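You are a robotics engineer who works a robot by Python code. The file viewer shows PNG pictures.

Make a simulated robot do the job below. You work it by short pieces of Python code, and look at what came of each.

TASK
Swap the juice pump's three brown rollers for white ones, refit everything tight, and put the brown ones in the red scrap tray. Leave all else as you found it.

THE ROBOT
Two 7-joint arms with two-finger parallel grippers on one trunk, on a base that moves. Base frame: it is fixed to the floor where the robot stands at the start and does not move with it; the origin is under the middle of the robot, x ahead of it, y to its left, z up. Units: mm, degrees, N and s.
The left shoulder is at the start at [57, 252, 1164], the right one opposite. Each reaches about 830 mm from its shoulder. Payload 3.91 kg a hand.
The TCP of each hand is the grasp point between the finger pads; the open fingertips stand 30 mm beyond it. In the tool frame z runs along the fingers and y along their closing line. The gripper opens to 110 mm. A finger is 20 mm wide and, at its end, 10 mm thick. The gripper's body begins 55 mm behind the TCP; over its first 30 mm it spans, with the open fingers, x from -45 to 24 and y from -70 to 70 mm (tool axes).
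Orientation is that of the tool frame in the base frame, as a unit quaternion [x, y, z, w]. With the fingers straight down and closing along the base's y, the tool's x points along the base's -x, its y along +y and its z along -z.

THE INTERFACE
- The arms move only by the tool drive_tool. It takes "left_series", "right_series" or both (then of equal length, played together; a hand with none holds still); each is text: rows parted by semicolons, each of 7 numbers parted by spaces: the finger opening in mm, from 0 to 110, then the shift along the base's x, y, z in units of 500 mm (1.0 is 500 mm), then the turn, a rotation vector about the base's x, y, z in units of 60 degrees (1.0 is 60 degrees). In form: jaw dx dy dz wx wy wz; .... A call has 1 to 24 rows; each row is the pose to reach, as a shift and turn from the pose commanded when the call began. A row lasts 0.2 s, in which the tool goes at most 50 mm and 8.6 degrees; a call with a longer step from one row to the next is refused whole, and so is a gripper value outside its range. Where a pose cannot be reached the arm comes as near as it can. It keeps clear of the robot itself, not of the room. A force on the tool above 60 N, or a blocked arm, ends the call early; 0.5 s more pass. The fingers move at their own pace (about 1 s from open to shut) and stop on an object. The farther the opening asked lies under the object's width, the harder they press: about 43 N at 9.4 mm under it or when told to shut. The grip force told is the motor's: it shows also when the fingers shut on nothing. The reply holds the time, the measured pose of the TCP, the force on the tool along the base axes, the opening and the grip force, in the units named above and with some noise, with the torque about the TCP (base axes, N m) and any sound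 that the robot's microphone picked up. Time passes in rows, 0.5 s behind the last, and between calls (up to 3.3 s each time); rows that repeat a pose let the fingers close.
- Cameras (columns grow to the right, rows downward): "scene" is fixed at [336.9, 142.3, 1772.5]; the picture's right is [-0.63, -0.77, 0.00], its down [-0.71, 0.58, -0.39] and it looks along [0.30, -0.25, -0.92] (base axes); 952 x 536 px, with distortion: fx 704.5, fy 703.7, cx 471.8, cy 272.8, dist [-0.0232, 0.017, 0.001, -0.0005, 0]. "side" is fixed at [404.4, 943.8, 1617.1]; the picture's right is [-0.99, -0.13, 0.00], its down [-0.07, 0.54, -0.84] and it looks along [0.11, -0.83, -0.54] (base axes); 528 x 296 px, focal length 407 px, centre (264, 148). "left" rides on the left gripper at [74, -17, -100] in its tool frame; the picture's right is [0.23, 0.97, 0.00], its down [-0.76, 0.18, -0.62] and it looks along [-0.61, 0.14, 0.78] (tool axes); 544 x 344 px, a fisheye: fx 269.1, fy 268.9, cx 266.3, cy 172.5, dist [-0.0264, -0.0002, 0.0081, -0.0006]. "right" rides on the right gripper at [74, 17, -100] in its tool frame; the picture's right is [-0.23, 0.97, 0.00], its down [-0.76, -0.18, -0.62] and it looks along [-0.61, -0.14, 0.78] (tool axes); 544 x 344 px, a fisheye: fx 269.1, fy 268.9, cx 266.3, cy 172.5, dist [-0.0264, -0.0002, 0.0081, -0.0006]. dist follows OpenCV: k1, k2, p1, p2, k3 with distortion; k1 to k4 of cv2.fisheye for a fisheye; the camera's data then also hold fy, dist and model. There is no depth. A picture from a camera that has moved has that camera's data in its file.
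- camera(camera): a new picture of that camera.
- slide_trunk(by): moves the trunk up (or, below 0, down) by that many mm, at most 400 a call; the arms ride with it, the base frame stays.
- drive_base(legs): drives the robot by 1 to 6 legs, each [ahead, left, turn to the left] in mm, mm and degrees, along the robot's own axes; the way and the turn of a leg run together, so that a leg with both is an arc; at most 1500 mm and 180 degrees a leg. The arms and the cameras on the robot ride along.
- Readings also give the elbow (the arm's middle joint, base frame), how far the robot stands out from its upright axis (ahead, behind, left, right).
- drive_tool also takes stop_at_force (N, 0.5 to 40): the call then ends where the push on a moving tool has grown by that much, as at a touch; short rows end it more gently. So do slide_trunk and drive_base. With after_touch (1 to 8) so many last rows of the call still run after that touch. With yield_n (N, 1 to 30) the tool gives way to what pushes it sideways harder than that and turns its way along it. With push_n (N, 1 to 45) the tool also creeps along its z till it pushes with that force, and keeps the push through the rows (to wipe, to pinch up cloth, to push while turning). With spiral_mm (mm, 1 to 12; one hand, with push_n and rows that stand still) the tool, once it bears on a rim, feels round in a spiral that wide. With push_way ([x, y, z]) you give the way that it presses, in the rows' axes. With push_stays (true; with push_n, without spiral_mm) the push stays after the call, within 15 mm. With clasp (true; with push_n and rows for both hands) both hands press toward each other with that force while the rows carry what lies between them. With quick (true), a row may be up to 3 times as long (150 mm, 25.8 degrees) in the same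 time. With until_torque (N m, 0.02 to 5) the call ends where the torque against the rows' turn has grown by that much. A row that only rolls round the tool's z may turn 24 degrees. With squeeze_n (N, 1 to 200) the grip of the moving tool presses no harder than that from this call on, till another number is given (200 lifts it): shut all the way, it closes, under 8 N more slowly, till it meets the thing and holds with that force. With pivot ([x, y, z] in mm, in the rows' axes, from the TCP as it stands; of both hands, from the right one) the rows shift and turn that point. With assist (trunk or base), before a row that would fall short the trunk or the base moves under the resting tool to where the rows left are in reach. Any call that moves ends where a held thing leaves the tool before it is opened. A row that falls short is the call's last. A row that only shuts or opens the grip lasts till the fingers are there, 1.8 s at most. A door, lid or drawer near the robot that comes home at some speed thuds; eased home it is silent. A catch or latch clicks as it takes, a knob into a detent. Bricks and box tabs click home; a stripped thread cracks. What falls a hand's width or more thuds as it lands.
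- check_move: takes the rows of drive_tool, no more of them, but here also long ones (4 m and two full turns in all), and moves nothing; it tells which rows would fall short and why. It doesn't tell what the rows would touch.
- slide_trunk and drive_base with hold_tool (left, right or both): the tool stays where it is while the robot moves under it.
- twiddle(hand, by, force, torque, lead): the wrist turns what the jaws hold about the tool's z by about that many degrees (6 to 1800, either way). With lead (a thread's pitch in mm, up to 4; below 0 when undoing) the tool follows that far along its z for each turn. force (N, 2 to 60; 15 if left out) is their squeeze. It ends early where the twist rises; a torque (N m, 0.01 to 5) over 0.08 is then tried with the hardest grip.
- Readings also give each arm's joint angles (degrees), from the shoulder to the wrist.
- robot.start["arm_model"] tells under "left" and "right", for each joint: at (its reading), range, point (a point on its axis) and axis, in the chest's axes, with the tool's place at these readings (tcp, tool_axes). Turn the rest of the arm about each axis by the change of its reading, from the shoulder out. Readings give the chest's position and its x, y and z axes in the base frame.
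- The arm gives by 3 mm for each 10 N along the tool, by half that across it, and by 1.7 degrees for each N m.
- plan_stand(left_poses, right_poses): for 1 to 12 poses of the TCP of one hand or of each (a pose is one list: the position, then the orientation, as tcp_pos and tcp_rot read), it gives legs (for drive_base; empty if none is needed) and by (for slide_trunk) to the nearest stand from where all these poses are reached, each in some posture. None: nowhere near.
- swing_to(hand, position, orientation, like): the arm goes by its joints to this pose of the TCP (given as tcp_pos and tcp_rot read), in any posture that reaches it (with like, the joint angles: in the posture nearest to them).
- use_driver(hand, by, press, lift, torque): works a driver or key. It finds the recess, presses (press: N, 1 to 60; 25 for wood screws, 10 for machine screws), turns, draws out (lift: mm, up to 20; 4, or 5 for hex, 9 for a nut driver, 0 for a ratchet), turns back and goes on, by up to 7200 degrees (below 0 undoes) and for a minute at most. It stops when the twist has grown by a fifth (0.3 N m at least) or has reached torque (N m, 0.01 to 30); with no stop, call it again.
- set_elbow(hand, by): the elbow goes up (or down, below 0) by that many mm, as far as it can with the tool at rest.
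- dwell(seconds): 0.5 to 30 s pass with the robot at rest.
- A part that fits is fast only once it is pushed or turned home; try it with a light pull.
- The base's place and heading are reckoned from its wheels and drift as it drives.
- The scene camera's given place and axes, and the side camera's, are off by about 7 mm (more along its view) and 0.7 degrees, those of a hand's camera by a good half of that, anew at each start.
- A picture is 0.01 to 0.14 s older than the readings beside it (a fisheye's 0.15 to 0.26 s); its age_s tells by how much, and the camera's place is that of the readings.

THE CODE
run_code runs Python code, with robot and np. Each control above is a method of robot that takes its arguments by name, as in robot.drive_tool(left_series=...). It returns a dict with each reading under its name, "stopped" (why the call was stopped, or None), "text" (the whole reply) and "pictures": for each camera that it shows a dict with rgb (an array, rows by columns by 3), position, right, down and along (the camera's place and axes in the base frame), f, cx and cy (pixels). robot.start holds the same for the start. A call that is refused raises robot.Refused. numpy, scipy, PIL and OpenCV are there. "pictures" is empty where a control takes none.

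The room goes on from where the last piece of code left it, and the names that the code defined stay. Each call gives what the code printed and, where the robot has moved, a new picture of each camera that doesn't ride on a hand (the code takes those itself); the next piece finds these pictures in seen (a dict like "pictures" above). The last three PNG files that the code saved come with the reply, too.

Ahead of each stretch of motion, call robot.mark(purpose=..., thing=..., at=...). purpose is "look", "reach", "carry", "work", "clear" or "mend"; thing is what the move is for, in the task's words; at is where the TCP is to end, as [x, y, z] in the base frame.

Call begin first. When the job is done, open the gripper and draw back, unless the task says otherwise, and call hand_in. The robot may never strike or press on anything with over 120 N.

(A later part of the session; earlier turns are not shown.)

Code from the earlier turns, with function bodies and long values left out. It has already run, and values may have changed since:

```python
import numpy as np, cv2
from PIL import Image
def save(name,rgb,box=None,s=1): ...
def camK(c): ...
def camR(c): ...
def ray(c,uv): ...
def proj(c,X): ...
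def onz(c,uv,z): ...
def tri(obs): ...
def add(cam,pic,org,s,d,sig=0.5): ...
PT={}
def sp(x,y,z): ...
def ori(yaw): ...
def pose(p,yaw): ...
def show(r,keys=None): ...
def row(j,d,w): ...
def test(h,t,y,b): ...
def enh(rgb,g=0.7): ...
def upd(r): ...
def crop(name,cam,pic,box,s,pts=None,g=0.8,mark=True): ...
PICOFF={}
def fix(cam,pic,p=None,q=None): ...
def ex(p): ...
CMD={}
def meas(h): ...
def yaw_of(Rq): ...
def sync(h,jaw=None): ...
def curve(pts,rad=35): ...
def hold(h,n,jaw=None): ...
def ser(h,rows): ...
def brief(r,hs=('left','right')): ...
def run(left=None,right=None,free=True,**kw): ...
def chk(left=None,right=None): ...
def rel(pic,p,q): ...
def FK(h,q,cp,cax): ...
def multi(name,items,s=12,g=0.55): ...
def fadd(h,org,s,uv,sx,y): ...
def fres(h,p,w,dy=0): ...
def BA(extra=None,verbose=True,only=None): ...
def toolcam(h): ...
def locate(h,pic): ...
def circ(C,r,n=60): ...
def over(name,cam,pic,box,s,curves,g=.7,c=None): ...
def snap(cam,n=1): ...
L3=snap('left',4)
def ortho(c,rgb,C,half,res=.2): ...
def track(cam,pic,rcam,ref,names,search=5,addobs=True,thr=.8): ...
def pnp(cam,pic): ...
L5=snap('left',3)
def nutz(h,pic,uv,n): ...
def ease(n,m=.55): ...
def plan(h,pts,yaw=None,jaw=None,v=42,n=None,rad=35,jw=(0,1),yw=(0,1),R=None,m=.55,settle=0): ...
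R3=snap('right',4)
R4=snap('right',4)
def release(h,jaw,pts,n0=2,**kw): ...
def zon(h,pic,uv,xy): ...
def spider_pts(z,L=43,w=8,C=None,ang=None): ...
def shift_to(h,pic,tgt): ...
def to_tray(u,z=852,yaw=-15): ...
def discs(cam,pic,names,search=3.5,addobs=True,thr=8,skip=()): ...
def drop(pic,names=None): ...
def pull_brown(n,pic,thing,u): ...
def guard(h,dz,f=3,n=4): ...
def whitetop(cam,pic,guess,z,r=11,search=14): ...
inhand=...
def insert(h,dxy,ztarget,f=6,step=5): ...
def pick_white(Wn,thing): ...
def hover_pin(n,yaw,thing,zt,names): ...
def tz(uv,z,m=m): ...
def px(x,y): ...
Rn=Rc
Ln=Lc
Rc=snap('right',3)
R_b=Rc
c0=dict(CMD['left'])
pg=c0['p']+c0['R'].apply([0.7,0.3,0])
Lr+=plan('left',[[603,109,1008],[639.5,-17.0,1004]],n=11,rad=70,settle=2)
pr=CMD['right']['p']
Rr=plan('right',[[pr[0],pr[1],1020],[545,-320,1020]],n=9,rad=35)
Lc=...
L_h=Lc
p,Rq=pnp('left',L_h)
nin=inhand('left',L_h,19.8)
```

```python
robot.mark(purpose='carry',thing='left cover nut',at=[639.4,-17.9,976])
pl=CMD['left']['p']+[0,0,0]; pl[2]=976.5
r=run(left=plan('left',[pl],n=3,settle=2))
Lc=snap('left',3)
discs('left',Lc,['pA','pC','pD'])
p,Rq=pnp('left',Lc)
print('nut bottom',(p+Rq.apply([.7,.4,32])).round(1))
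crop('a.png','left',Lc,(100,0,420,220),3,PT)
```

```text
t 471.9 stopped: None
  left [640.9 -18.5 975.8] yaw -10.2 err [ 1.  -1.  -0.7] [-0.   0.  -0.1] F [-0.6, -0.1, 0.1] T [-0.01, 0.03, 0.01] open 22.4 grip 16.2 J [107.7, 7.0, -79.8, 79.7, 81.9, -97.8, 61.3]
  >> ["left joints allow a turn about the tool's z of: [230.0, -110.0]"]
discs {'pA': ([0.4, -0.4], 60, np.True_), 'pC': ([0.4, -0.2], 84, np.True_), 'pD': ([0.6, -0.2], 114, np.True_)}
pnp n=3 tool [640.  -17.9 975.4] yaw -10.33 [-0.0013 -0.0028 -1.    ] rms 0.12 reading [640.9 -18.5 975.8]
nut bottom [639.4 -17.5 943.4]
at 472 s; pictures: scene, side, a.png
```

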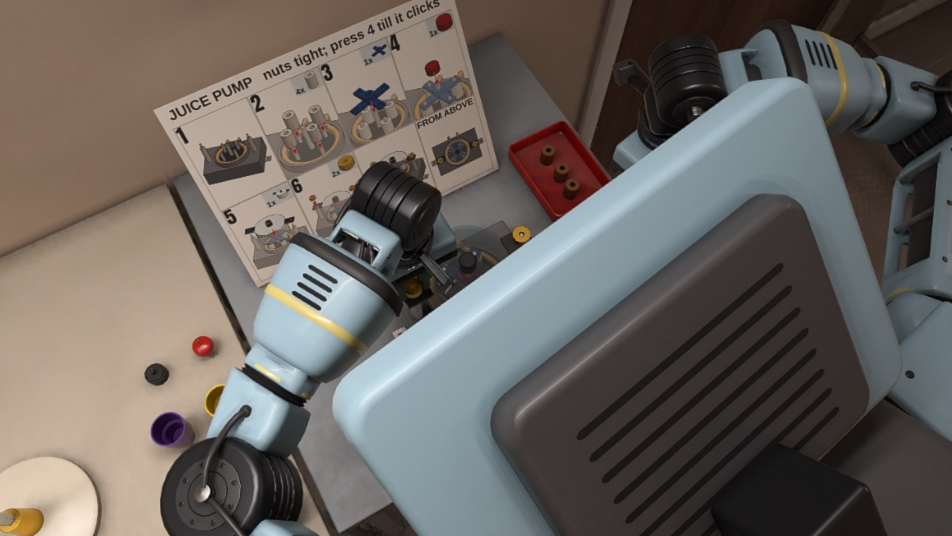

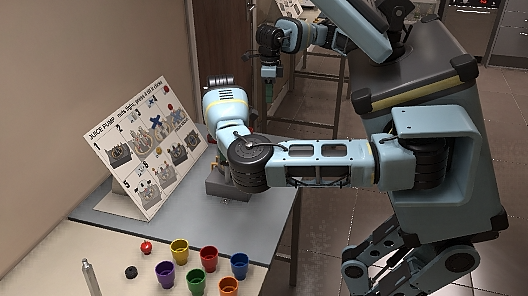

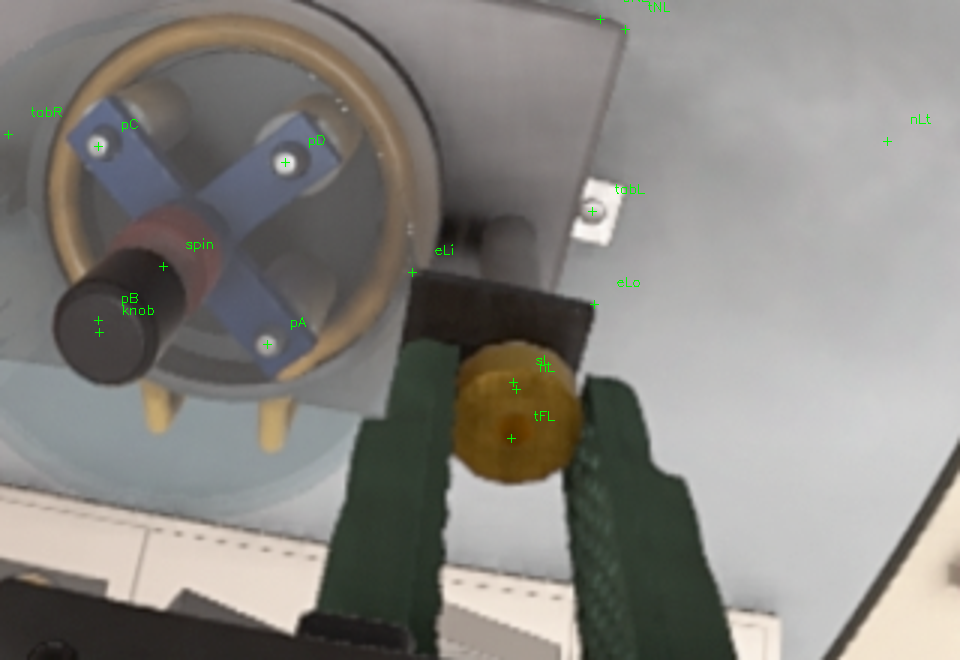

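```python
robot.mark(purpose='carry',thing='left cover nut',at=[639.4,-17.9,966])
r=insert('left',[-0.5,0.0],961.5,f=4,step=2.0)
Lc=snap('left',3)
discs('left',Lc,['pA','pC','pD'])
p,Rq=pnp('left',Lc)
inhand('left',Lc,19.8)
print('nut bottom',(p+Rq.apply([.7,.4,32])).round(1))
crop('a.png','left',Lc,(100,0,420,220),3,PT)
```

```text
t 474.0 stopped: stopped in row 8 (left hand): the force on the tool changed by as much as was asked; the commanded pose now lies on the row's line, as far along as the tool got
  left [639.9 -16.9 966.2] yaw -10.2 err [0.3 0.8 4.7] [-0.  0. -0.] F [-0.2, -0.1, 0.2] T [0.0, 0.0, 0.02] open 22.4 grip 16.5 J [106.7, 7.2, -80.3, 79.8, 81.0, -97.1, 61.2]
  >> ["left joints allow a turn about the tool's z of: [230.0, -110.0]", "stopped in row 8 (left hand): the force on the tool changed by as much as was asked; the commanded pose now lies on the row's line, as far along as the tool got"]
discs {'pA': ([0.4, 0.4], 52, np.True_), 'pC': ([-0.2, 0.2], 79, np.True_), 'pD': ([0.2, 0.4], 96, np.True_)}
pnp n=3 tool [639.8 -17.4 965.6] yaw -10.23 [-0.0003 -0.0028 -1.    ] rms 0.19 reading [639.9 -16.9 966.2]
in hand [0.6 0.6] 12
nut bottom [639.2 -17.  933.6]
at 474 s; pictures: scene, side, a.png
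```

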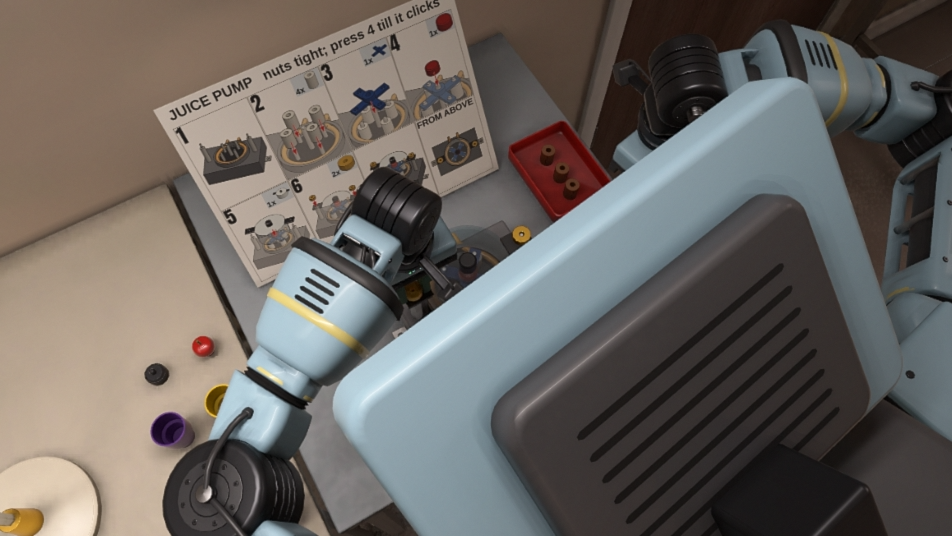

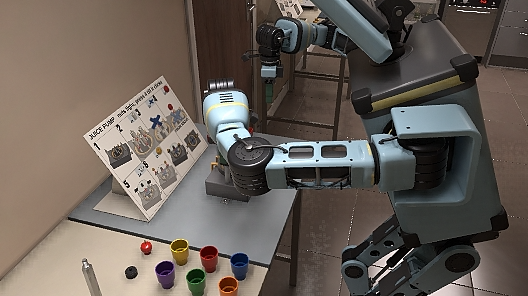

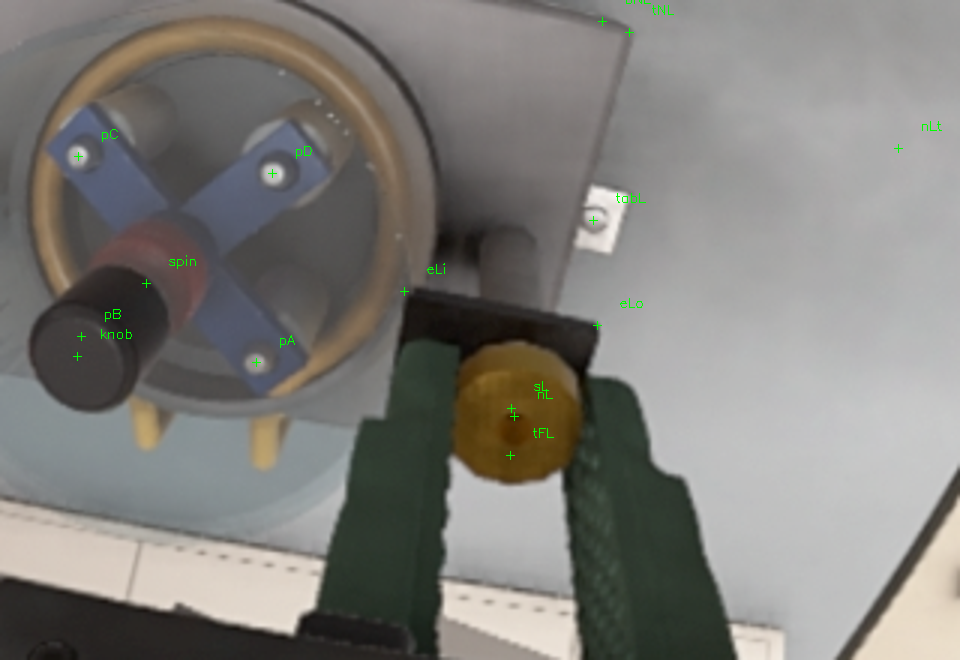

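```python
robot.mark(purpose='work',thing='left cover nut',at=[639,-17.5,962])
r=upd(robot.twiddle(hand='left',by=1130,force=20,torque=0.5,lead=1.0))
print(r['text'])
Lc=snap('left',3)
inhand('left',Lc,19.8)
crop('a.png','left',Lc,(100,0,420,220),3)
print(meas('left')[1].apply([0,0,1]),yaw_of(meas('left')[1]))
```

```text
clock: 536.5
left_tcp_pos: [639.6, -17.8, 962.7]
left_tcp_rot: [0.506, 0.862, -0.009, 0.004]
left_wrist_force: [-0.6, 0.3, 0.0]
left_mean force: [0.06, 0.23, 0.09]
left_torque: [0.0, -0.02, 0.02]
left_opening: 35.3
left_finger_force: 0.0
left_joint angles: [89.9, 1.3, -56.6, 80.6, 58.0, -113.8, 4.1]
left_elbow: [492.7, 231.6, 1040.0]
right_tcp_pos: [546.6, -319.7, 1020.3]
right_tcp_rot: [1.0, 0.016, 0.002, 0.0]
right_wrist_force: [0.0, 0.1, 1.0]
right_mean force: [-0.24, 0.03, -0.04]
right_torque: [-0.01, -0.01, -0.04]
right_opening: 37.3
right_finger_force: 0.0
right_joint angles: [108.7, 66.3, -74.3, 120.2, -86.7, 100.1, 52.1]
right_elbow: [347.1, -544.0, 1154.3]
trunk travel left (down, up): [-422.0, 92.0]
robot x, y, heading: [123.0, -0.3, 0.2]
stands out: [574.0, 281.0, 320.0, 617.0]
chest position: [165.8, -1.9, 1169.0]
chest axes: [[0.911, -0.0007, -0.4125], [0.0007, 1.0, 0.0], [0.4125, -0.0003, 0.911]]
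fingers rolled: 1130.0
strokes: 8
in hand [-0.2 -0.4] 11
[-0.00221382 -0.01958011 -0.99980584] -60.82119356565452
at 537 s; pictures: scene, side, a.png
```

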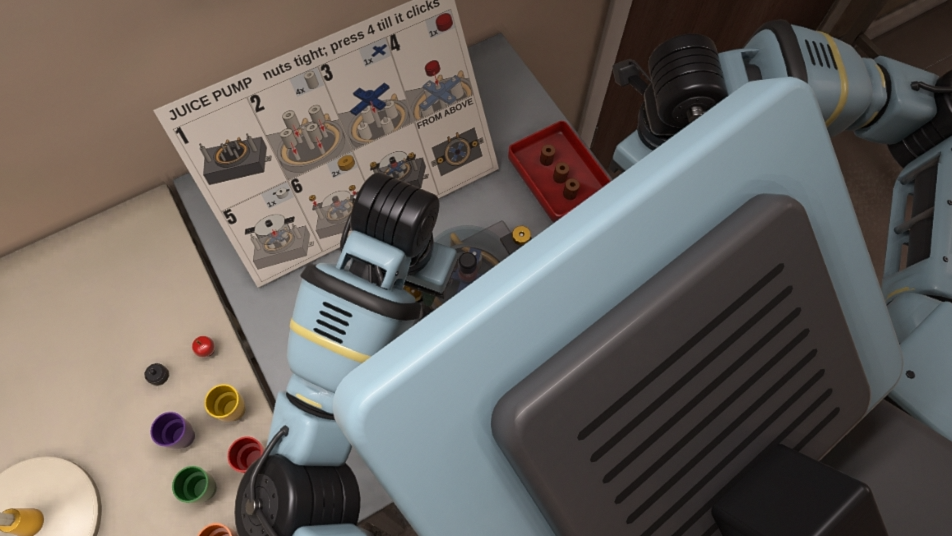

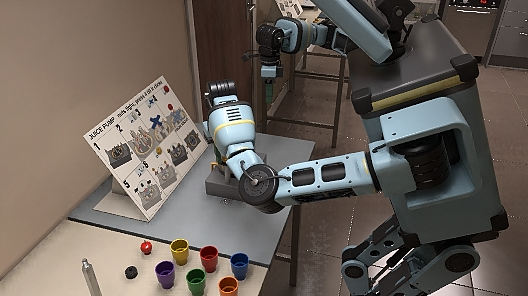

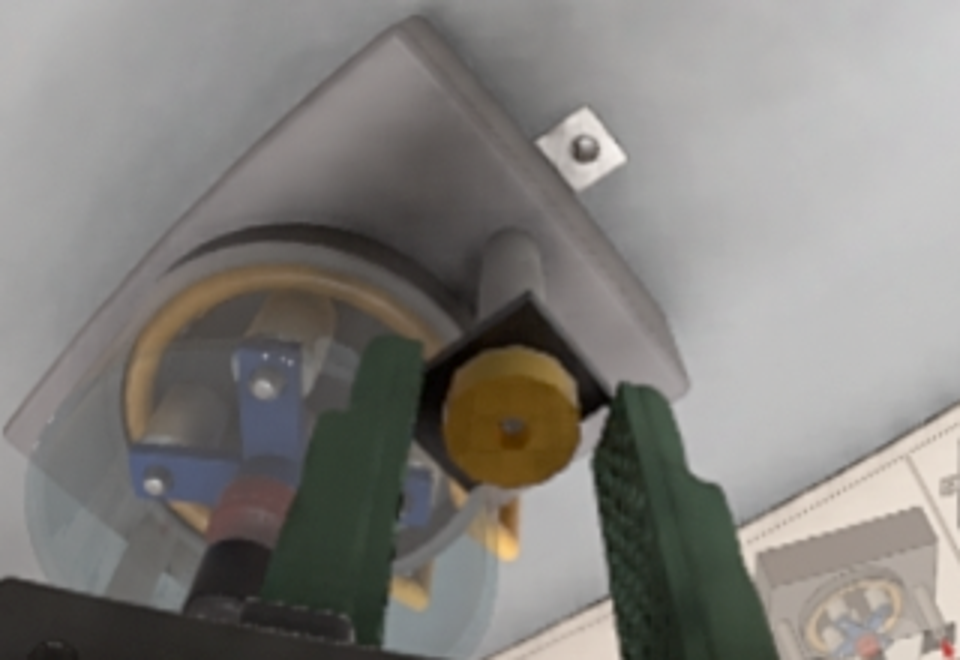

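```python
r=upd(robot.set_elbow(hand='left',by=120)); print(r['left_tcp_pos'],r['left_joint angles'],r['left_elbow'],r['stopped'])
print(meas('left')[1].apply([0,0,1]))
Lc=snap('left',3)
inhand('left',Lc,19.8)
crop('a.png','left',Lc,(200,90,340,200),6)
```

```text
[639.3, -17.9, 962.9] [114.7, 8.4, -92.0, 80.7, 91.1, -87.1, 11.6] [515.1, 272.6, 1163.2] None
[-0.00218624 -0.01957613 -0.99980598]
in hand [ 0.8 -0.2] 16
at 538 s; pictures: scene, side, a.png
```

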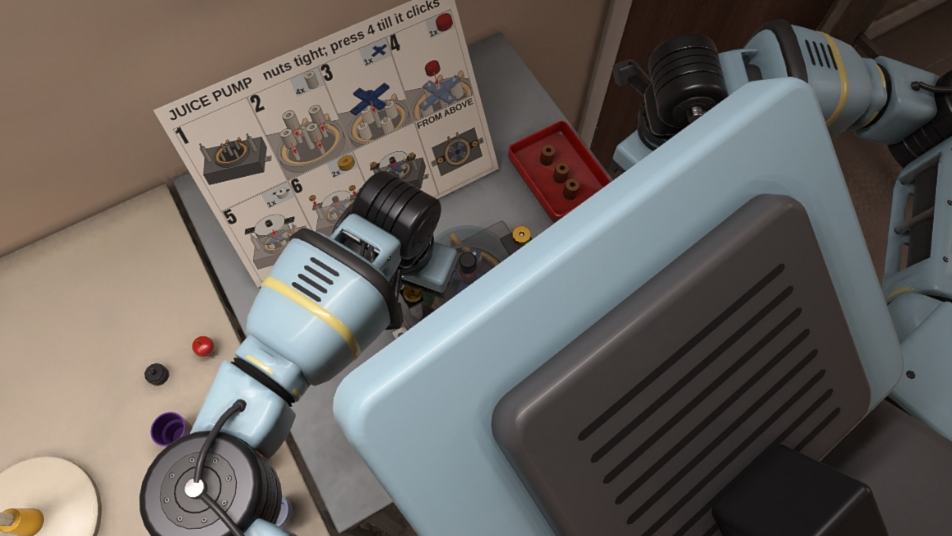

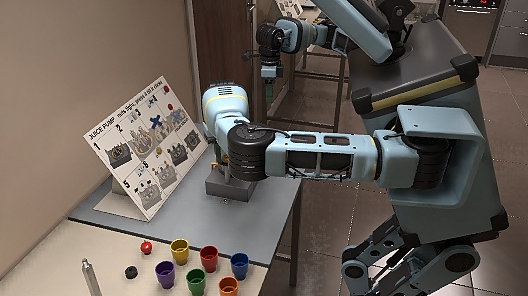

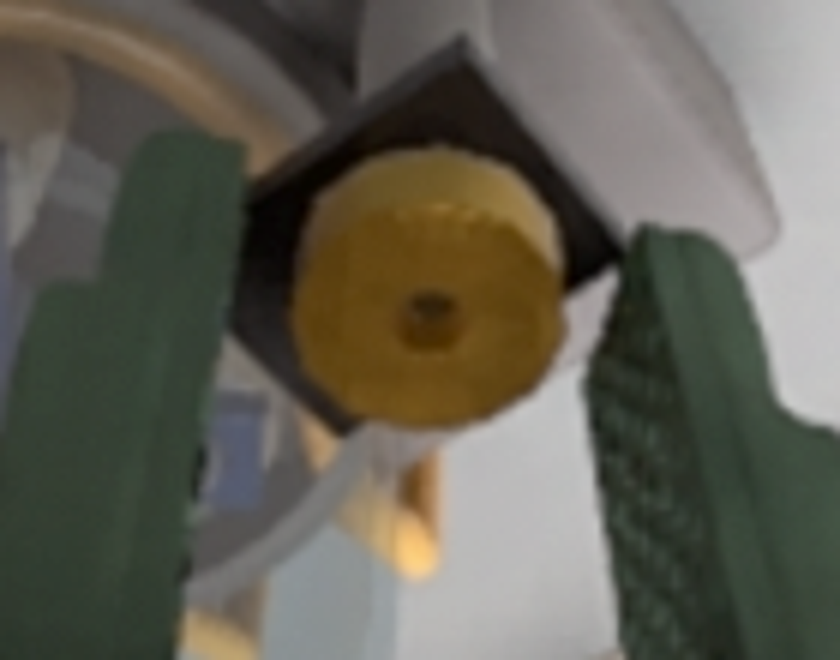

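```python
sync('left',35.3)
c=CMD['left']
robot.mark(purpose='work',thing='left cover nut',at=[639,-17.7,962])
r=run(left=plan('left',[c['p']+[-0.3,-0.1,0]],yaw=-15,m=0.2))
print(meas('left')[1].apply([0,0,1]))
r=upd(robot.twiddle(hand='left',by=900,force=20,torque=0.5,lead=1.0))
print(r['text'])
Lc=snap('left',3)
crop('a.png','left',Lc,(100,0,420,220),3)
```

```text
t 539.9 stopped: None
  left [639.2 -17.9 963.1] yaw -14.7 err [0.2 0.1 0.2] [0.  0.2 0.3] F [-0.4, 0.3, 0.2] T [0.01, -0.01, -0.04] open 35.3 grip 0.1 J [114.8, 7.8, -91.9, 80.0, 91.0, -88.3, 57.6]
  >> ["left joints allow a turn about the tool's z of: [230.0, -110.0]"]
[-0.00396621  0.00051177 -0.999992  ]
clock: 602.6
left_tcp_pos: [639.8, -17.8, 961.3]
left_tcp_rot: [0.913, -0.409, -0.002, 0.001]
left_wrist_force: [0.3, -0.7, -0.4]
left_mean force: [-0.15, -0.07, 0.04]
left_torque: [-0.05, 0.01, 0.04]
left_opening: 35.6
left_finger_force: 0.1
left_joint angles: [99.1, 5.3, -70.1, 80.0, 71.3, -105.0, -158.6]
left_elbow: [507.6, 252.7, 1083.9]
right_tcp_pos: [546.6, -319.7, 1020.3]
right_tcp_rot: [1.0, 0.016, 0.002, 0.0]
right_wrist_force: [0.5, 0.0, 0.9]
right_mean force: [-0.16, -0.24, -0.03]
right_torque: [0.0, 0.03, 0.0]
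right_opening: 37.3
right_finger_force: 0.1
right_joint angles: [108.8, 66.3, -74.2, 120.2, -86.6, 100.2, 52.1]
right_elbow: [343.6, -544.2, 1153.0]
trunk travel left (down, up): [-422.0, 92.0]
robot x, y, heading: [123.0, -0.3, 0.2]
stands out: [601.0, 281.0, 325.0, 617.0]
chest position: [166.0, -1.9, 1168.4]
chest axes: [[0.9105, -0.0007, -0.4136], [0.0007, 1.0, 0.0], [0.4136, -0.0003, 0.9105]]
fingers rolled: 750.0
strokes: 9
at 603 s; pictures: scene, side, a.png
```

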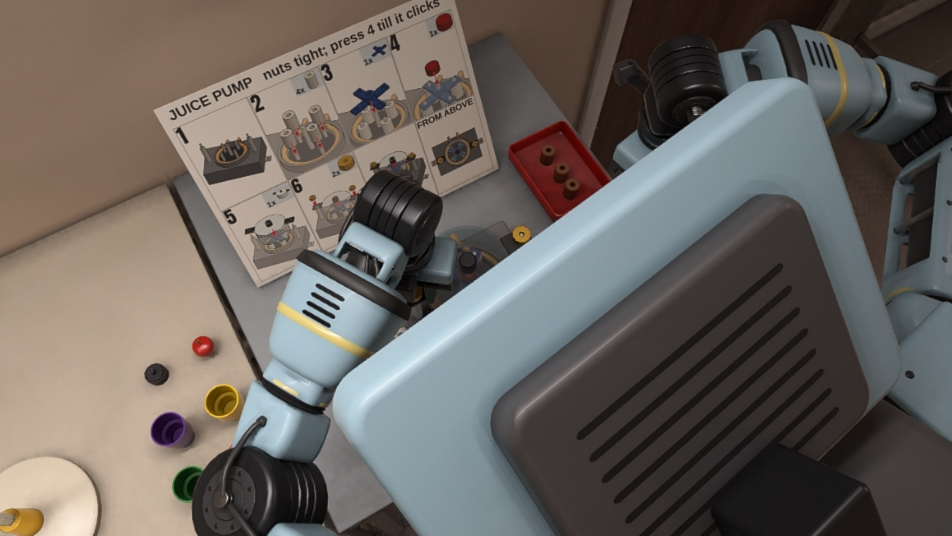

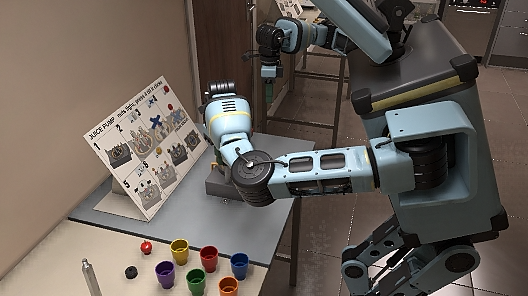

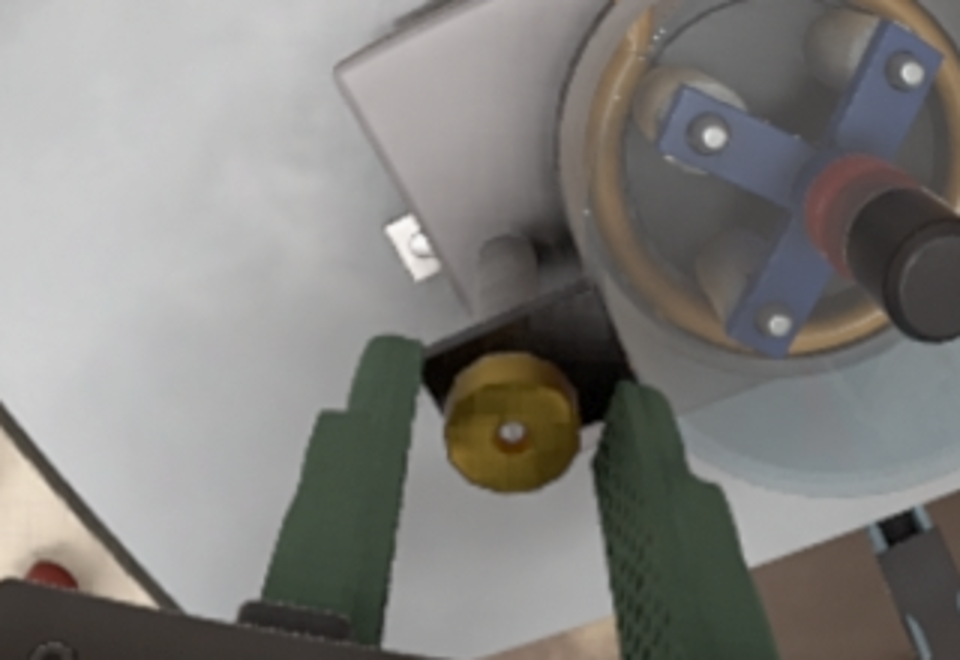

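```python
L_t=Lc
discs('left',L_t,['pA','pB','pD'])
p,Rq=pnp('left',L_t)
over('a.png','left',L_t,(230,95,320,175),10,[circ(PT['nL'],12.2),circ(PT['nL'],3.5,20),circ(PT['nL']-[0,0,12.5],12.2),circ([638.9,-17.5,938.5],2.3,14)],g=.6)
crop('b.png','left',L_t,(230,95,320,175),10,g=.6)
crop('c.png','left',L5,(230,95,320,175),10,g=.6)
print(L5['tcp'][0],yaw_of(L5['tcp'][1]))
```

```text
discs {'pA': ([-0.2, 0.6], 98, np.True_), 'pB': ([-0.2, 0.4], 86, np.True_), 'pD': ([-0.4, 0.8], 67, np.True_)}
pnp n=3 tool [639.8 -18.1 961. ] yaw 131.65 [-0.0052  0.0026 -1.    ] rms 0.11 reading [639.8 -17.8 961.3]
[639.6 -17.3 962. ] -9.984172270027534
at 603 s; pictures: a.png, b.png, c.png
```

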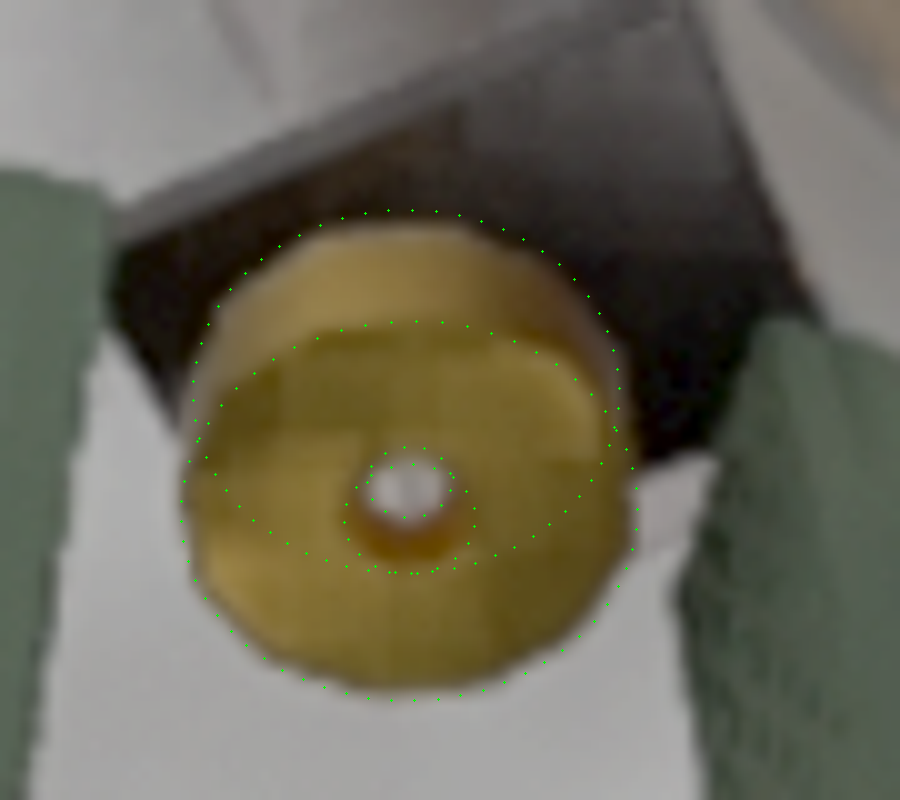

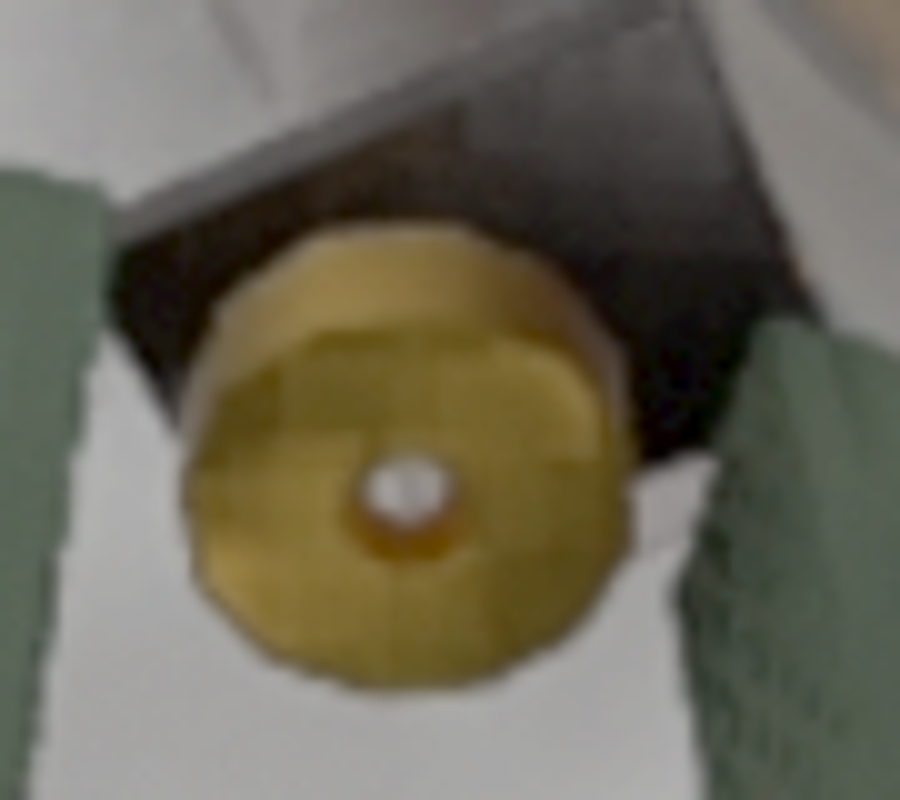

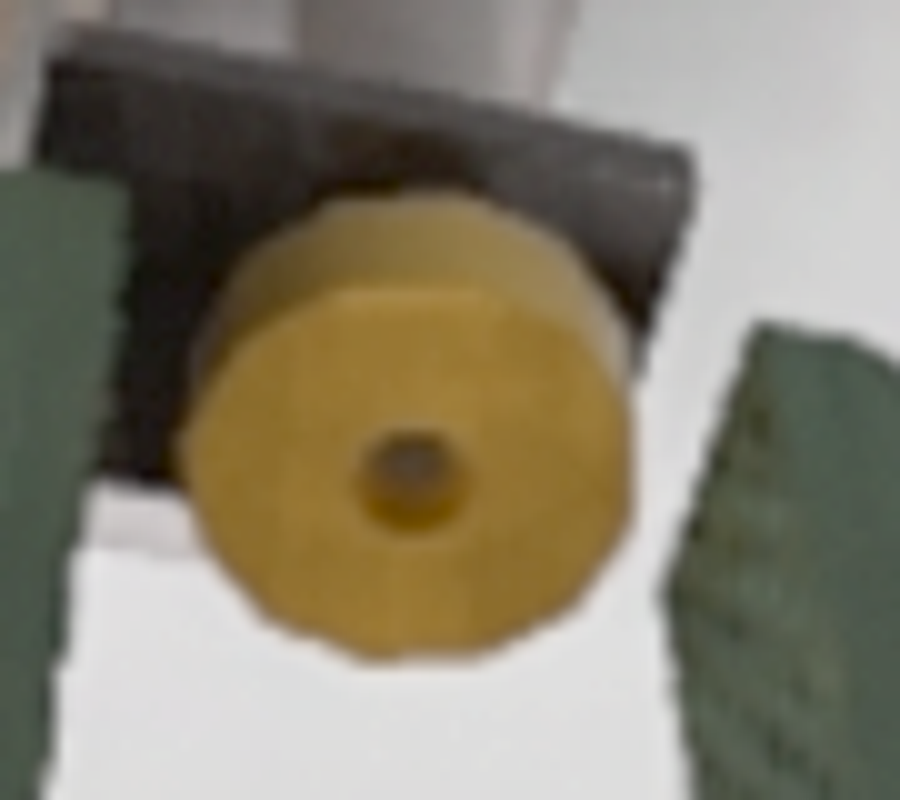

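```python
def phase(h,pic,C,show=None):
    c=fix(h,pic); rgb=pic['rgb'].astype(np.float32); Y=(rgb[...,0]+rgb[...,1])/2-rgb[...,2]; Y=Y/(rgb.mean(2)+20)
    from scipy.ndimage import map_coordinates
    cam=np.array(c['position']); a0=np.arctan2(*(np.array(C)-cam)[[1,0]])
    th=a0+np.radians(np.arange(-75,76,2.)); rs=np.arange(9,16,.1); out=[]
    G=rgb.mean(2)
    for t in th:
        P=np.array(C)+np.c_[rs*np.cos(t),rs*np.sin(t),0*rs]; u=proj(c,P); v=map_coordinates(rgb[...,2],[u[:,1],u[:,0]],order=3); g=np.abs(np.gradient(v))**2
        out.append((g*rs).sum()/g.sum())
    out=np.array(out); A=np.c_[np.ones_like(th),np.cos(th),np.sin(th),np.cos(2*th),np.sin(2*th),np.cos(12*th),np.sin(12*th)]
    k=np.linalg.lstsq(A,out,rcond=None)[0]; ph=np.degrees(np.arctan2(k[6],k[5]))/12
    print('corner at %.1f deg (mod 30), amp %.2f, r %.2f'%(ph%30,np.hypot(k[5],k[6]),out.mean())); return ph%30
ph=phase('left',L_t,PT['nL']); phase('left',L5,PT['nL']); phase('left',L3,PT['nL'])
phase('right',R_b,PT['nR']); phase('right',R4,PT['nR']); phase('right',R3,PT['nR'])
I=ortho(fix('left',L_t),L_t['rgb'],PT['nL'],17); Image.fromarray(enh(I.astype(np.uint8),.6)).resize((680,680),Image.BICUBIC).save('a.png')
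```

```text
corner at 12.0 deg (mod 30), amp 0.13, r 12.10
corner at 19.2 deg (mod 30), amp 0.04, r 12.64
corner at 22.2 deg (mod 30), amp 0.21, r 12.52
corner at 11.3 deg (mod 30), amp 0.13, r 12.01
corner at 18.2 deg (mod 30), amp 0.15, r 12.10
corner at 21.8 deg (mod 30), amp 0.08, r 12.03
at 603 s; pictures: a.png
```

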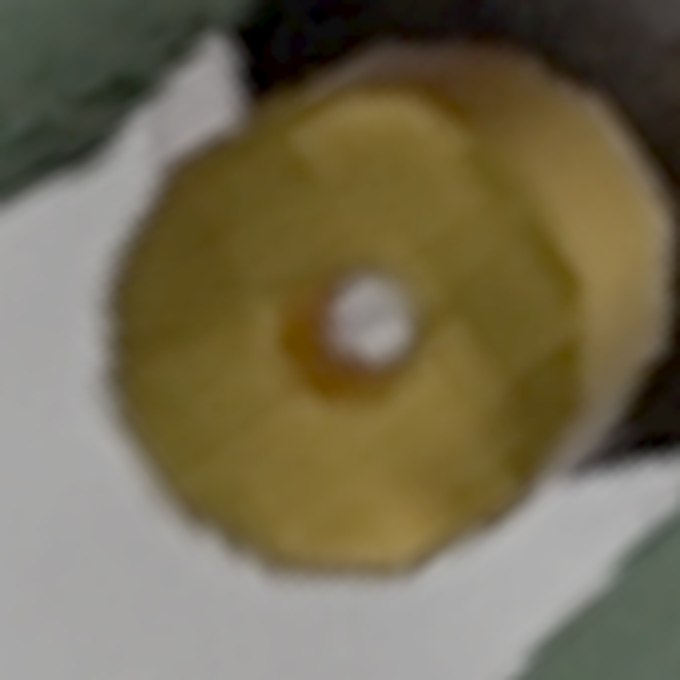

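```python
sync('left',35.6)
c=CMD['left']
robot.mark(purpose='work',thing='left cover nut',at=[639,-17.5,961.5])
rows=plan('left',[c['p']+[-0.8,0.5,0.3]],yaw=147,m=0.2)
rows+=[(0,rows[-1][1],rows[-1][2])]*3
r=run(left=rows,squeeze_n=200,free=False)
rows=plan('left',[CMD['left']['p']],yaw=147-15,n=12,m=0,settle=0)
r=run(left=rows,until_torque=0.45,free=False)
print(r['left_torque'],r.get('heard'))
Lc=snap('left',3)
discs('left',Lc,['pA','pB','pD']); pnp('left',Lc)
crop('a.png','left',Lc,(100,0,420,220),3)
```

```text
t 604.3 stopped: None
  left [637.3 -15.6 961.1] yaw 147.0 err [-1.7  1.7 -0.5] [0.  0.1 0. ] F [-2.4, -1.7, 0.4] T [-0.06, -0.04, 0.05] open 23.4 grip 43.1 J [102.6, 6.7, -75.1, 80.7, 75.9, -101.1, -141.8]
  >> ["left joints allow a turn about the tool's z of: [30.0, -320.0]"]
t 606.9 stopped: None
  left [637.5 -15.4 961.2] yaw 132.4 err [-1.5  1.9 -0.4] [0.1 0.2 0.4] F [-0.4, 0.0, -1.8] T [0.03, 0.0, -0.03] open 22.5 grip 43.1 J [103.2, 6.8, -75.9, 80.6, 76.6, -100.7, -156.3]
  >> ["left joints allow a turn about the tool's z of: [10.0, -330.0]"]
[0.03, 0.0, -0.03] None
discs {'pA': ([-1.0, 1.2], 95, np.True_), 'pB': ([-1.6, 1.2], 85, np.True_), 'pD': ([-0.6, 2.0], 54, np.True_)}
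pnp n=3 tool [639.5 -17.3 960.8] yaw 132.47 [ 0.0003  0.0027 -1.    ] rms 0.52 reading [637.5 -15.4 961.2]
at 607 s; pictures: scene, side, a.png
```

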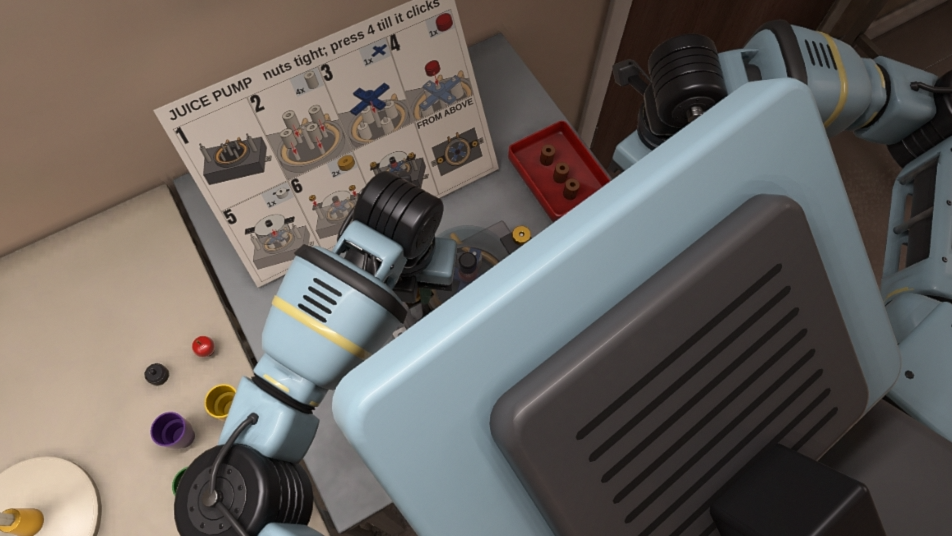

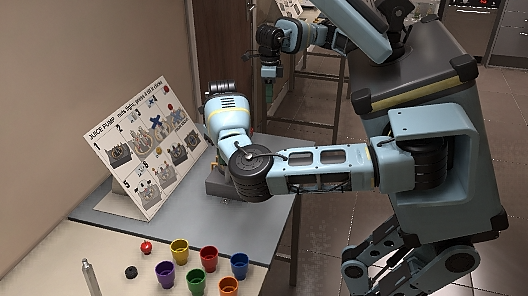

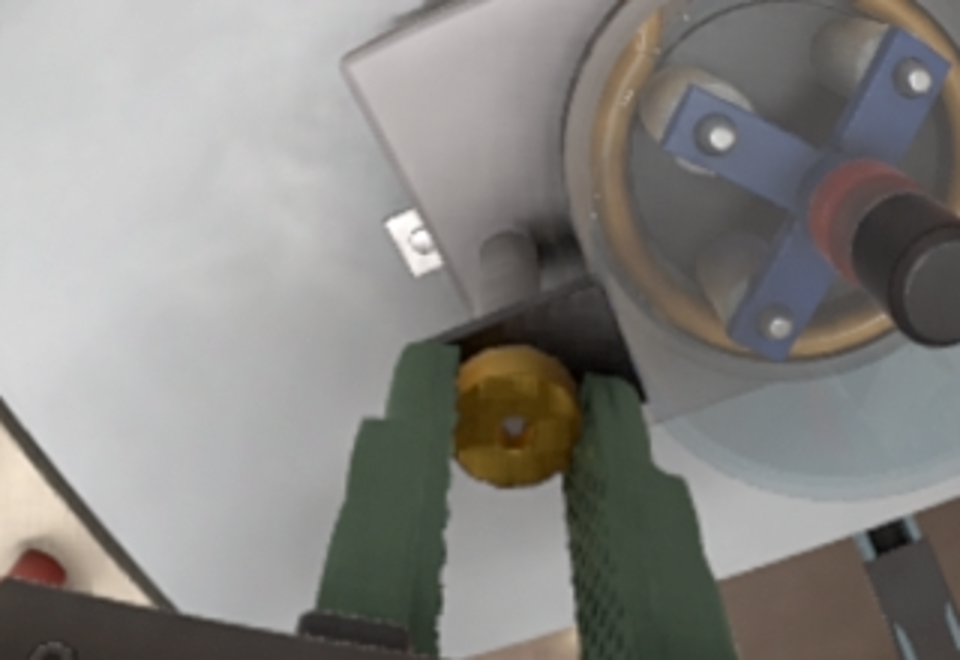

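```python
L_u=Lc
I=ortho(fix('left',L_u),L_u['rgb'],PT['nL'],17); J=ortho(fix('left',L_t),L_t['rgb'],PT['nL'],17); K=ortho(fix('left',L5),L5['rgb'],PT['nL'],17)
Image.fromarray(np.hstack([np.array(Image.fromarray(enh(x.astype(np.uint8),.6)).resize((510,510),Image.BICUBIC)) for x in (J,I,K)])).save('a.png')
crop('b.png','left',L_u,(230,95,320,175),10,g=.6)
print(r['text'])
```

```text
clock: 606.9
left_tcp_pos: [637.5, -15.4, 961.2]
left_tcp_rot: [0.915, -0.404, -0.002, 0.0]
left_wrist_force: [-0.4, 0.0, -1.8]
left_torque: [0.03, 0.0, -0.03]
left_opening: 22.5
left_finger_force: 43.1
left_joint angles: [103.2, 6.8, -75.9, 80.6, 76.6, -100.7, -156.3]
left_elbow: [513.6, 261.3, 1102.9]
right_tcp_pos: [546.7, -319.7, 1020.1]
right_tcp_rot: [1.0, 0.016, 0.002, 0.0]
right_wrist_force: [0.9, -0.2, 0.7]
right_torque: [0.0, -0.01, -0.05]
right_opening: 37.3
right_finger_force: 0.0
right_joint angles: [108.9, 66.3, -74.2, 120.3, -86.6, 100.3, 52.1]
right_elbow: [343.6, -544.2, 1153.0]
left joints allow a turn about the tool's z of: [10.0, -330.0]
trunk travel left (down, up): [-422.0, 92.0]
robot x, y, heading: [123.0, -0.3, 0.2]
stands out: [600.0, 281.0, 331.0, 617.0]
chest position: [165.3, -1.1, 1167.9]
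chest axes: [[0.9101, -0.0007, -0.4144], [0.0008, 1.0, 0.0], [0.4144, -0.0003, 0.9101]]
at 607 s; pictures: a.png, b.png
```

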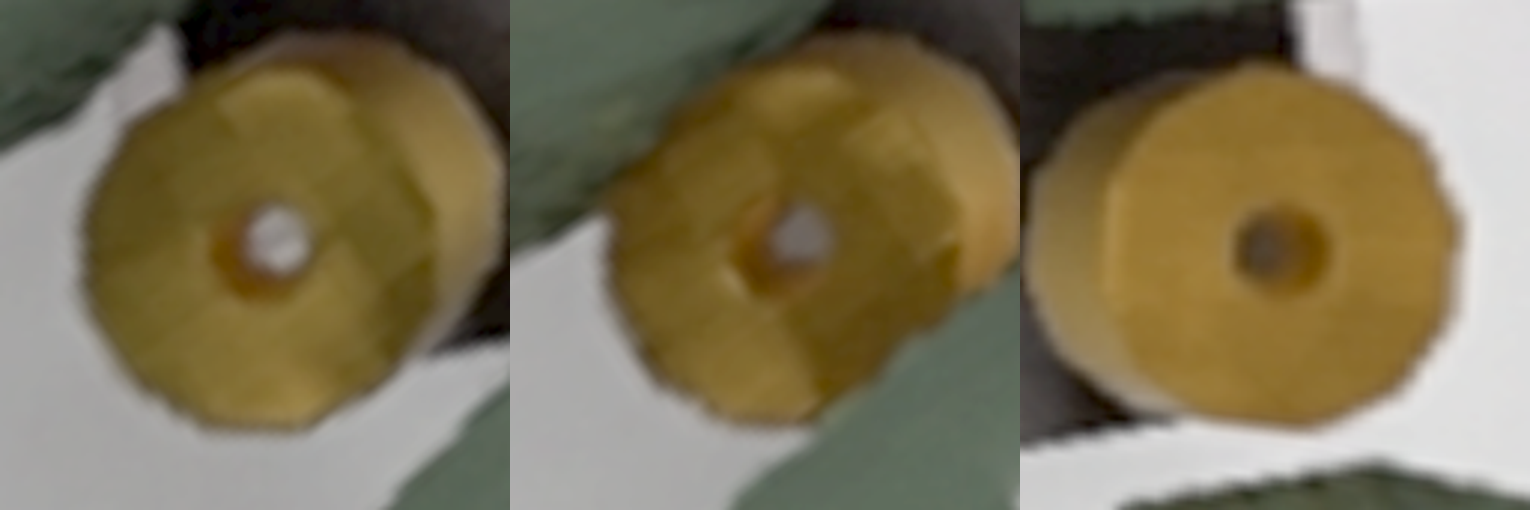

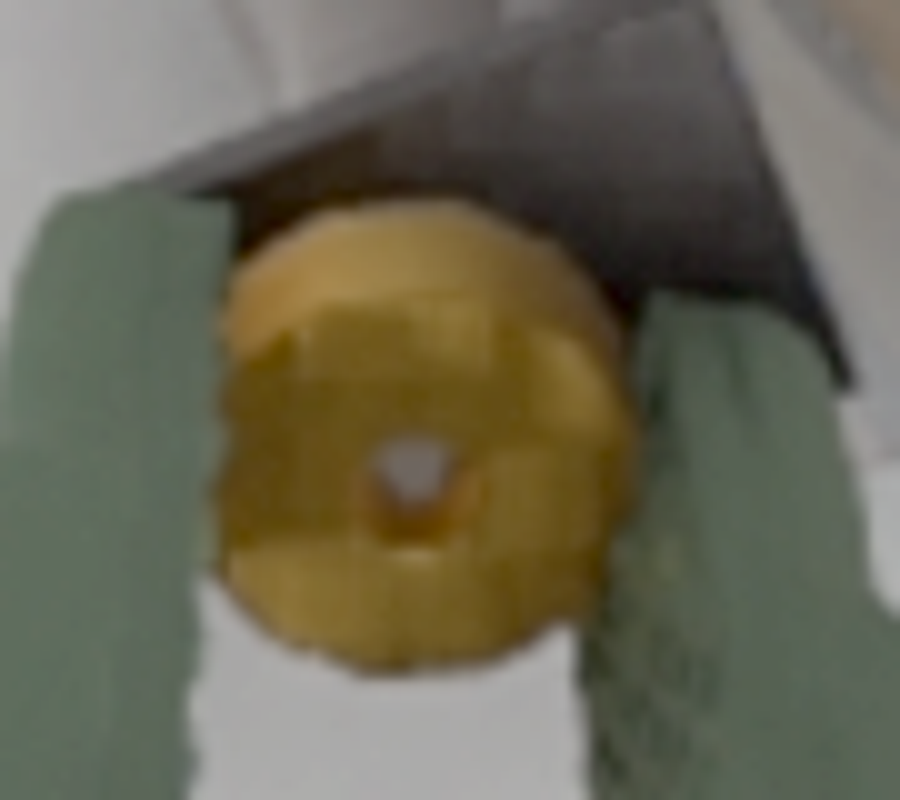

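```python
from scipy.ndimage import map_coordinates
def outline(h,pic,C,near,span=50):
    c=fix(h,pic); rgb=pic['rgb'].astype(np.float32); cam=np.array(c['position']); a0=np.arctan2(*(np.array(C)-cam)[[1,0]])+(np.pi if near else 0)
    th=a0+np.radians(np.arange(-span,span+.1,1.5)); rs=np.arange(10,14.6,.05); out=[]
    ch=rgb[...,0] if near else rgb[...,2]
    for t in th:
        P=np.array(C)+np.c_[rs*np.cos(t),rs*np.sin(t),0*rs]; u=proj(c,P); v=map_coordinates(ch,[u[:,1],u[:,0]],order=3)
        w=(v-v[-6:].mean())/(v[:6].mean()-v[-6:].mean()); out.append(rs[0]+np.clip(w,0,1).sum()*.05)
    out=np.array(out); d=th-a0; A=np.c_[np.ones_like(th),d,d*d,np.cos(12*th),np.sin(12*th)]
    k=np.linalg.lstsq(A,out,rcond=None)[0]; res=out-A@k
    return round(np.degrees(np.arctan2(k[4],k[3]))/12%30,1),round(np.hypot(k[3],k[4]),2),round(res.std(),2)
L_u2=snap('left',8); PICOFF[id(L_u2)]=PICOFF[id(L_u)]
for nm,h,pic,n in(('L5','left',L5,'nL'),('L3','left',L3,'nL'),('L_t','left',L_t,'nL'),('L_u','left',L_u,'nL'),('L_u2','left',L_u2,'nL'),('R4','right',R4,'nR'),('R_b','right',R_b,'nR')):
    print(nm,'far',outline(h,pic,PT[n],False,42),'near',outline(h,pic,PT[n]-[0,0,12],True,48))
```

```text
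L5 far (np.float64(20.7), np.float64(0.19), np.float64(0.06)) near (np.float64(23.4), np.float64(0.11), np.float64(0.07))
L3 far (np.float64(20.6), np.float64(0.15), np.float64(0.07)) near (np.float64(20.2), np.float64(0.12), np.float64(0.07))
L_t far (np.float64(14.7), np.float64(0.14), np.float64(0.05)) near (np.float64(16.2), np.float64(0.15), np.float64(0.08))
L_u far (np.float64(11.2), np.float64(0.32), np.float64(0.5)) near (np.float64(17.9), np.float64(0.12), np.float64(0.09))
L_u2 far (np.float64(11.2), np.float64(0.32), np.float64(0.5)) near (np.float64(17.6), np.float64(0.12), np.float64(0.08))
R4 far (np.float64(19.5), np.float64(0.14), np.float64(0.04)) near (np.float64(22.1), np.float64(0.06), np.float64(0.07))
R_b far (np.float64(10.4), np.float64(0.13), np.float64(0.05)) near (np.float64(8.5), np.float64(0.05), np.float64(0.08))
at 607 s; pictures: none, as the robot has not moved
```

```python
for nm,h,pic,ni in(('L_h','left',L_h,[.7,.4,19.8]),('Rn','right',Rn,[0,-.2,20.3])):
    p,Rq=locate(h,pic); C=p+Rq.apply(ni)
    print(nm,'tool y mod 30',round((yaw_of(Rq)+90)%30,1),'far',outline(h,pic,C,False,33),'near',outline(h,pic,C-[0,0,12],True,33))
for nm,h,pic in(('Ln','left',Ln),):
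    C=np.array(onz(fix(h,pic),[273,117],813)); print(nm,C,'far',outline(h,pic,C,False,60))
print('L_u far narrow',outline('left',L_u2,PT['nL'],False,30),'L_t',outline('left',L_t,PT['nL'],False,30))
a=[Image.fromarray(enh(x['rgb'],.6)).crop((245,108,298,168)).resize((530,600),Image.LANCZOS) for x in (L_t,L_u2,L_h)]
Image.fromarray(np.hstack([np.array(x) for x in a])).save('a.png')
```

```text
L_h tool y mod 30 19.8 far (np.float64(27.0), np.float64(0.14), np.float64(0.07)) near (np.float64(1.8), np.float64(0.7), np.float64(0.51))
Rn tool y mod 30 5.0 far (np.float64(9.1), np.float64(0.06), np.float64(0.12)) near (np.float64(1.5), np.float64(0.3), np.float64(0.76))
Ln [601.17338874 112.14113481 813.        ] far (np.float64(29.9), np.float64(0.03), np.float64(0.06))
L_u far narrow (np.float64(13.0), np.float64(0.11), np.float64(0.05)) L_t (np.float64(14.9), np.float64(0.13), np.float64(0.05))
at 607 s; pictures: a.png
```

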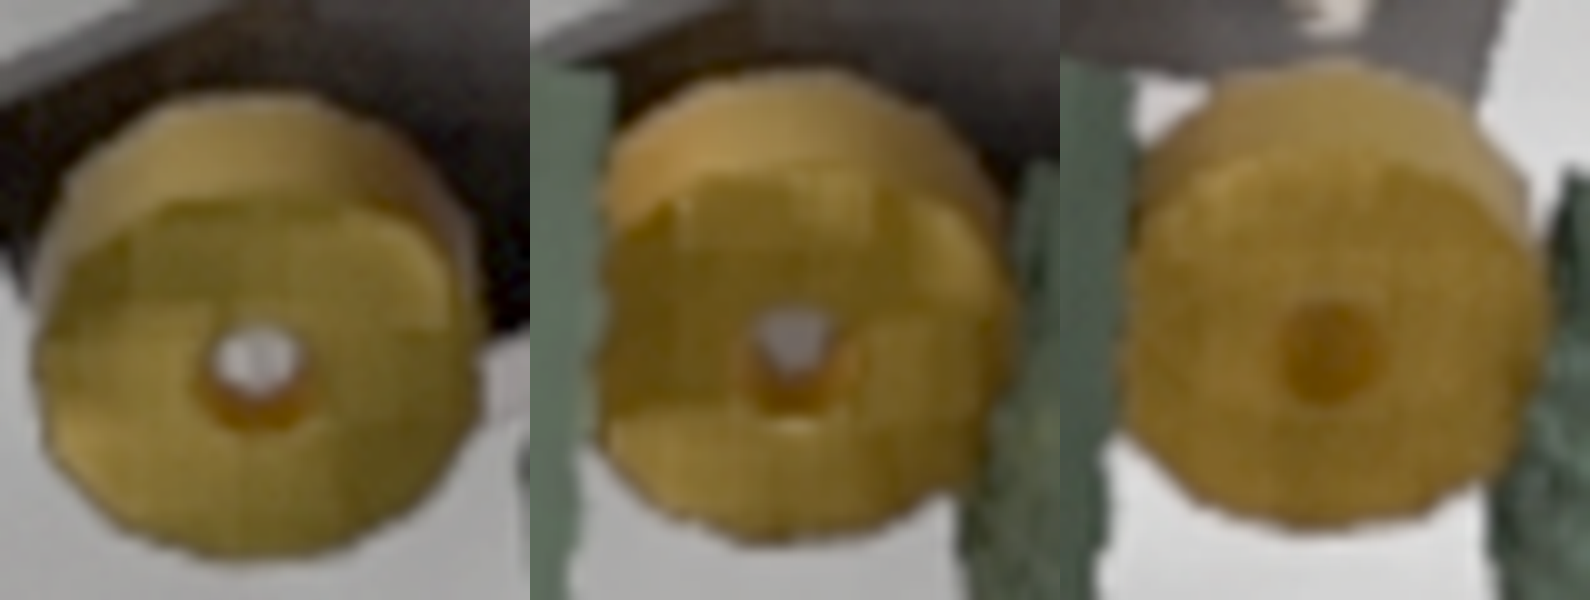

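```python
robot.mark(purpose='work',thing='left cover nut',at=[639,-17.5,961.5])
r=upd(robot.twiddle(hand='left',by=120,force=40,torque=0.35,lead=1.0))
print(r['text'])
Lc=snap('left',4); L_v=Lc
crop('a.png','left',Lc,(100,0,420,220),3,PT)
print(yaw_of(meas('left')[1]))
```

```text
clock: 623.2
left_tcp_pos: [638.9, -18.0, 961.2]
left_tcp_rot: [0.822, 0.569, -0.001, 0.003]
left_wrist_force: [-0.1, -0.5, 0.1]
left_mean force: [0.08, 0.03, -0.04]
left_torque: [0.02, -0.02, 0.0]
left_opening: 35.5
left_finger_force: 0.0
left_joint angles: [95.2, 3.9, -64.4, 80.5, 65.9, -108.8, -42.5]
left_elbow: [505.5, 247.5, 1063.6]
right_tcp_pos: [546.6, -319.7, 1020.3]
right_tcp_rot: [1.0, 0.016, 0.002, 0.0]
right_wrist_force: [-0.9, 0.6, 1.1]
right_mean force: [0.13, 0.11, -0.19]
right_torque: [0.01, 0.03, 0.0]
right_opening: 37.3
right_finger_force: 0.0
right_joint angles: [108.9, 66.3, -74.2, 120.3, -86.6, 100.3, 52.1]
right_elbow: [343.6, -544.2, 1153.0]
trunk travel left (down, up): [-422.0, 93.0]
robot x, y, heading: [123.0, -0.3, 0.2]
stands out: [573.0, 281.0, 321.0, 617.0]
chest position: [165.1, -1.1, 1167.9]
chest axes: [[0.9102, -0.0007, -0.4141], [0.0007, 1.0, 0.0], [0.4141, -0.0003, 0.9102]]
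fingers rolled: 1.0
strokes: 2
stopped: the twist at the wrist rose to the torque asked for
-110.61749272284399
at 623 s; pictures: scene, side, a.png
```

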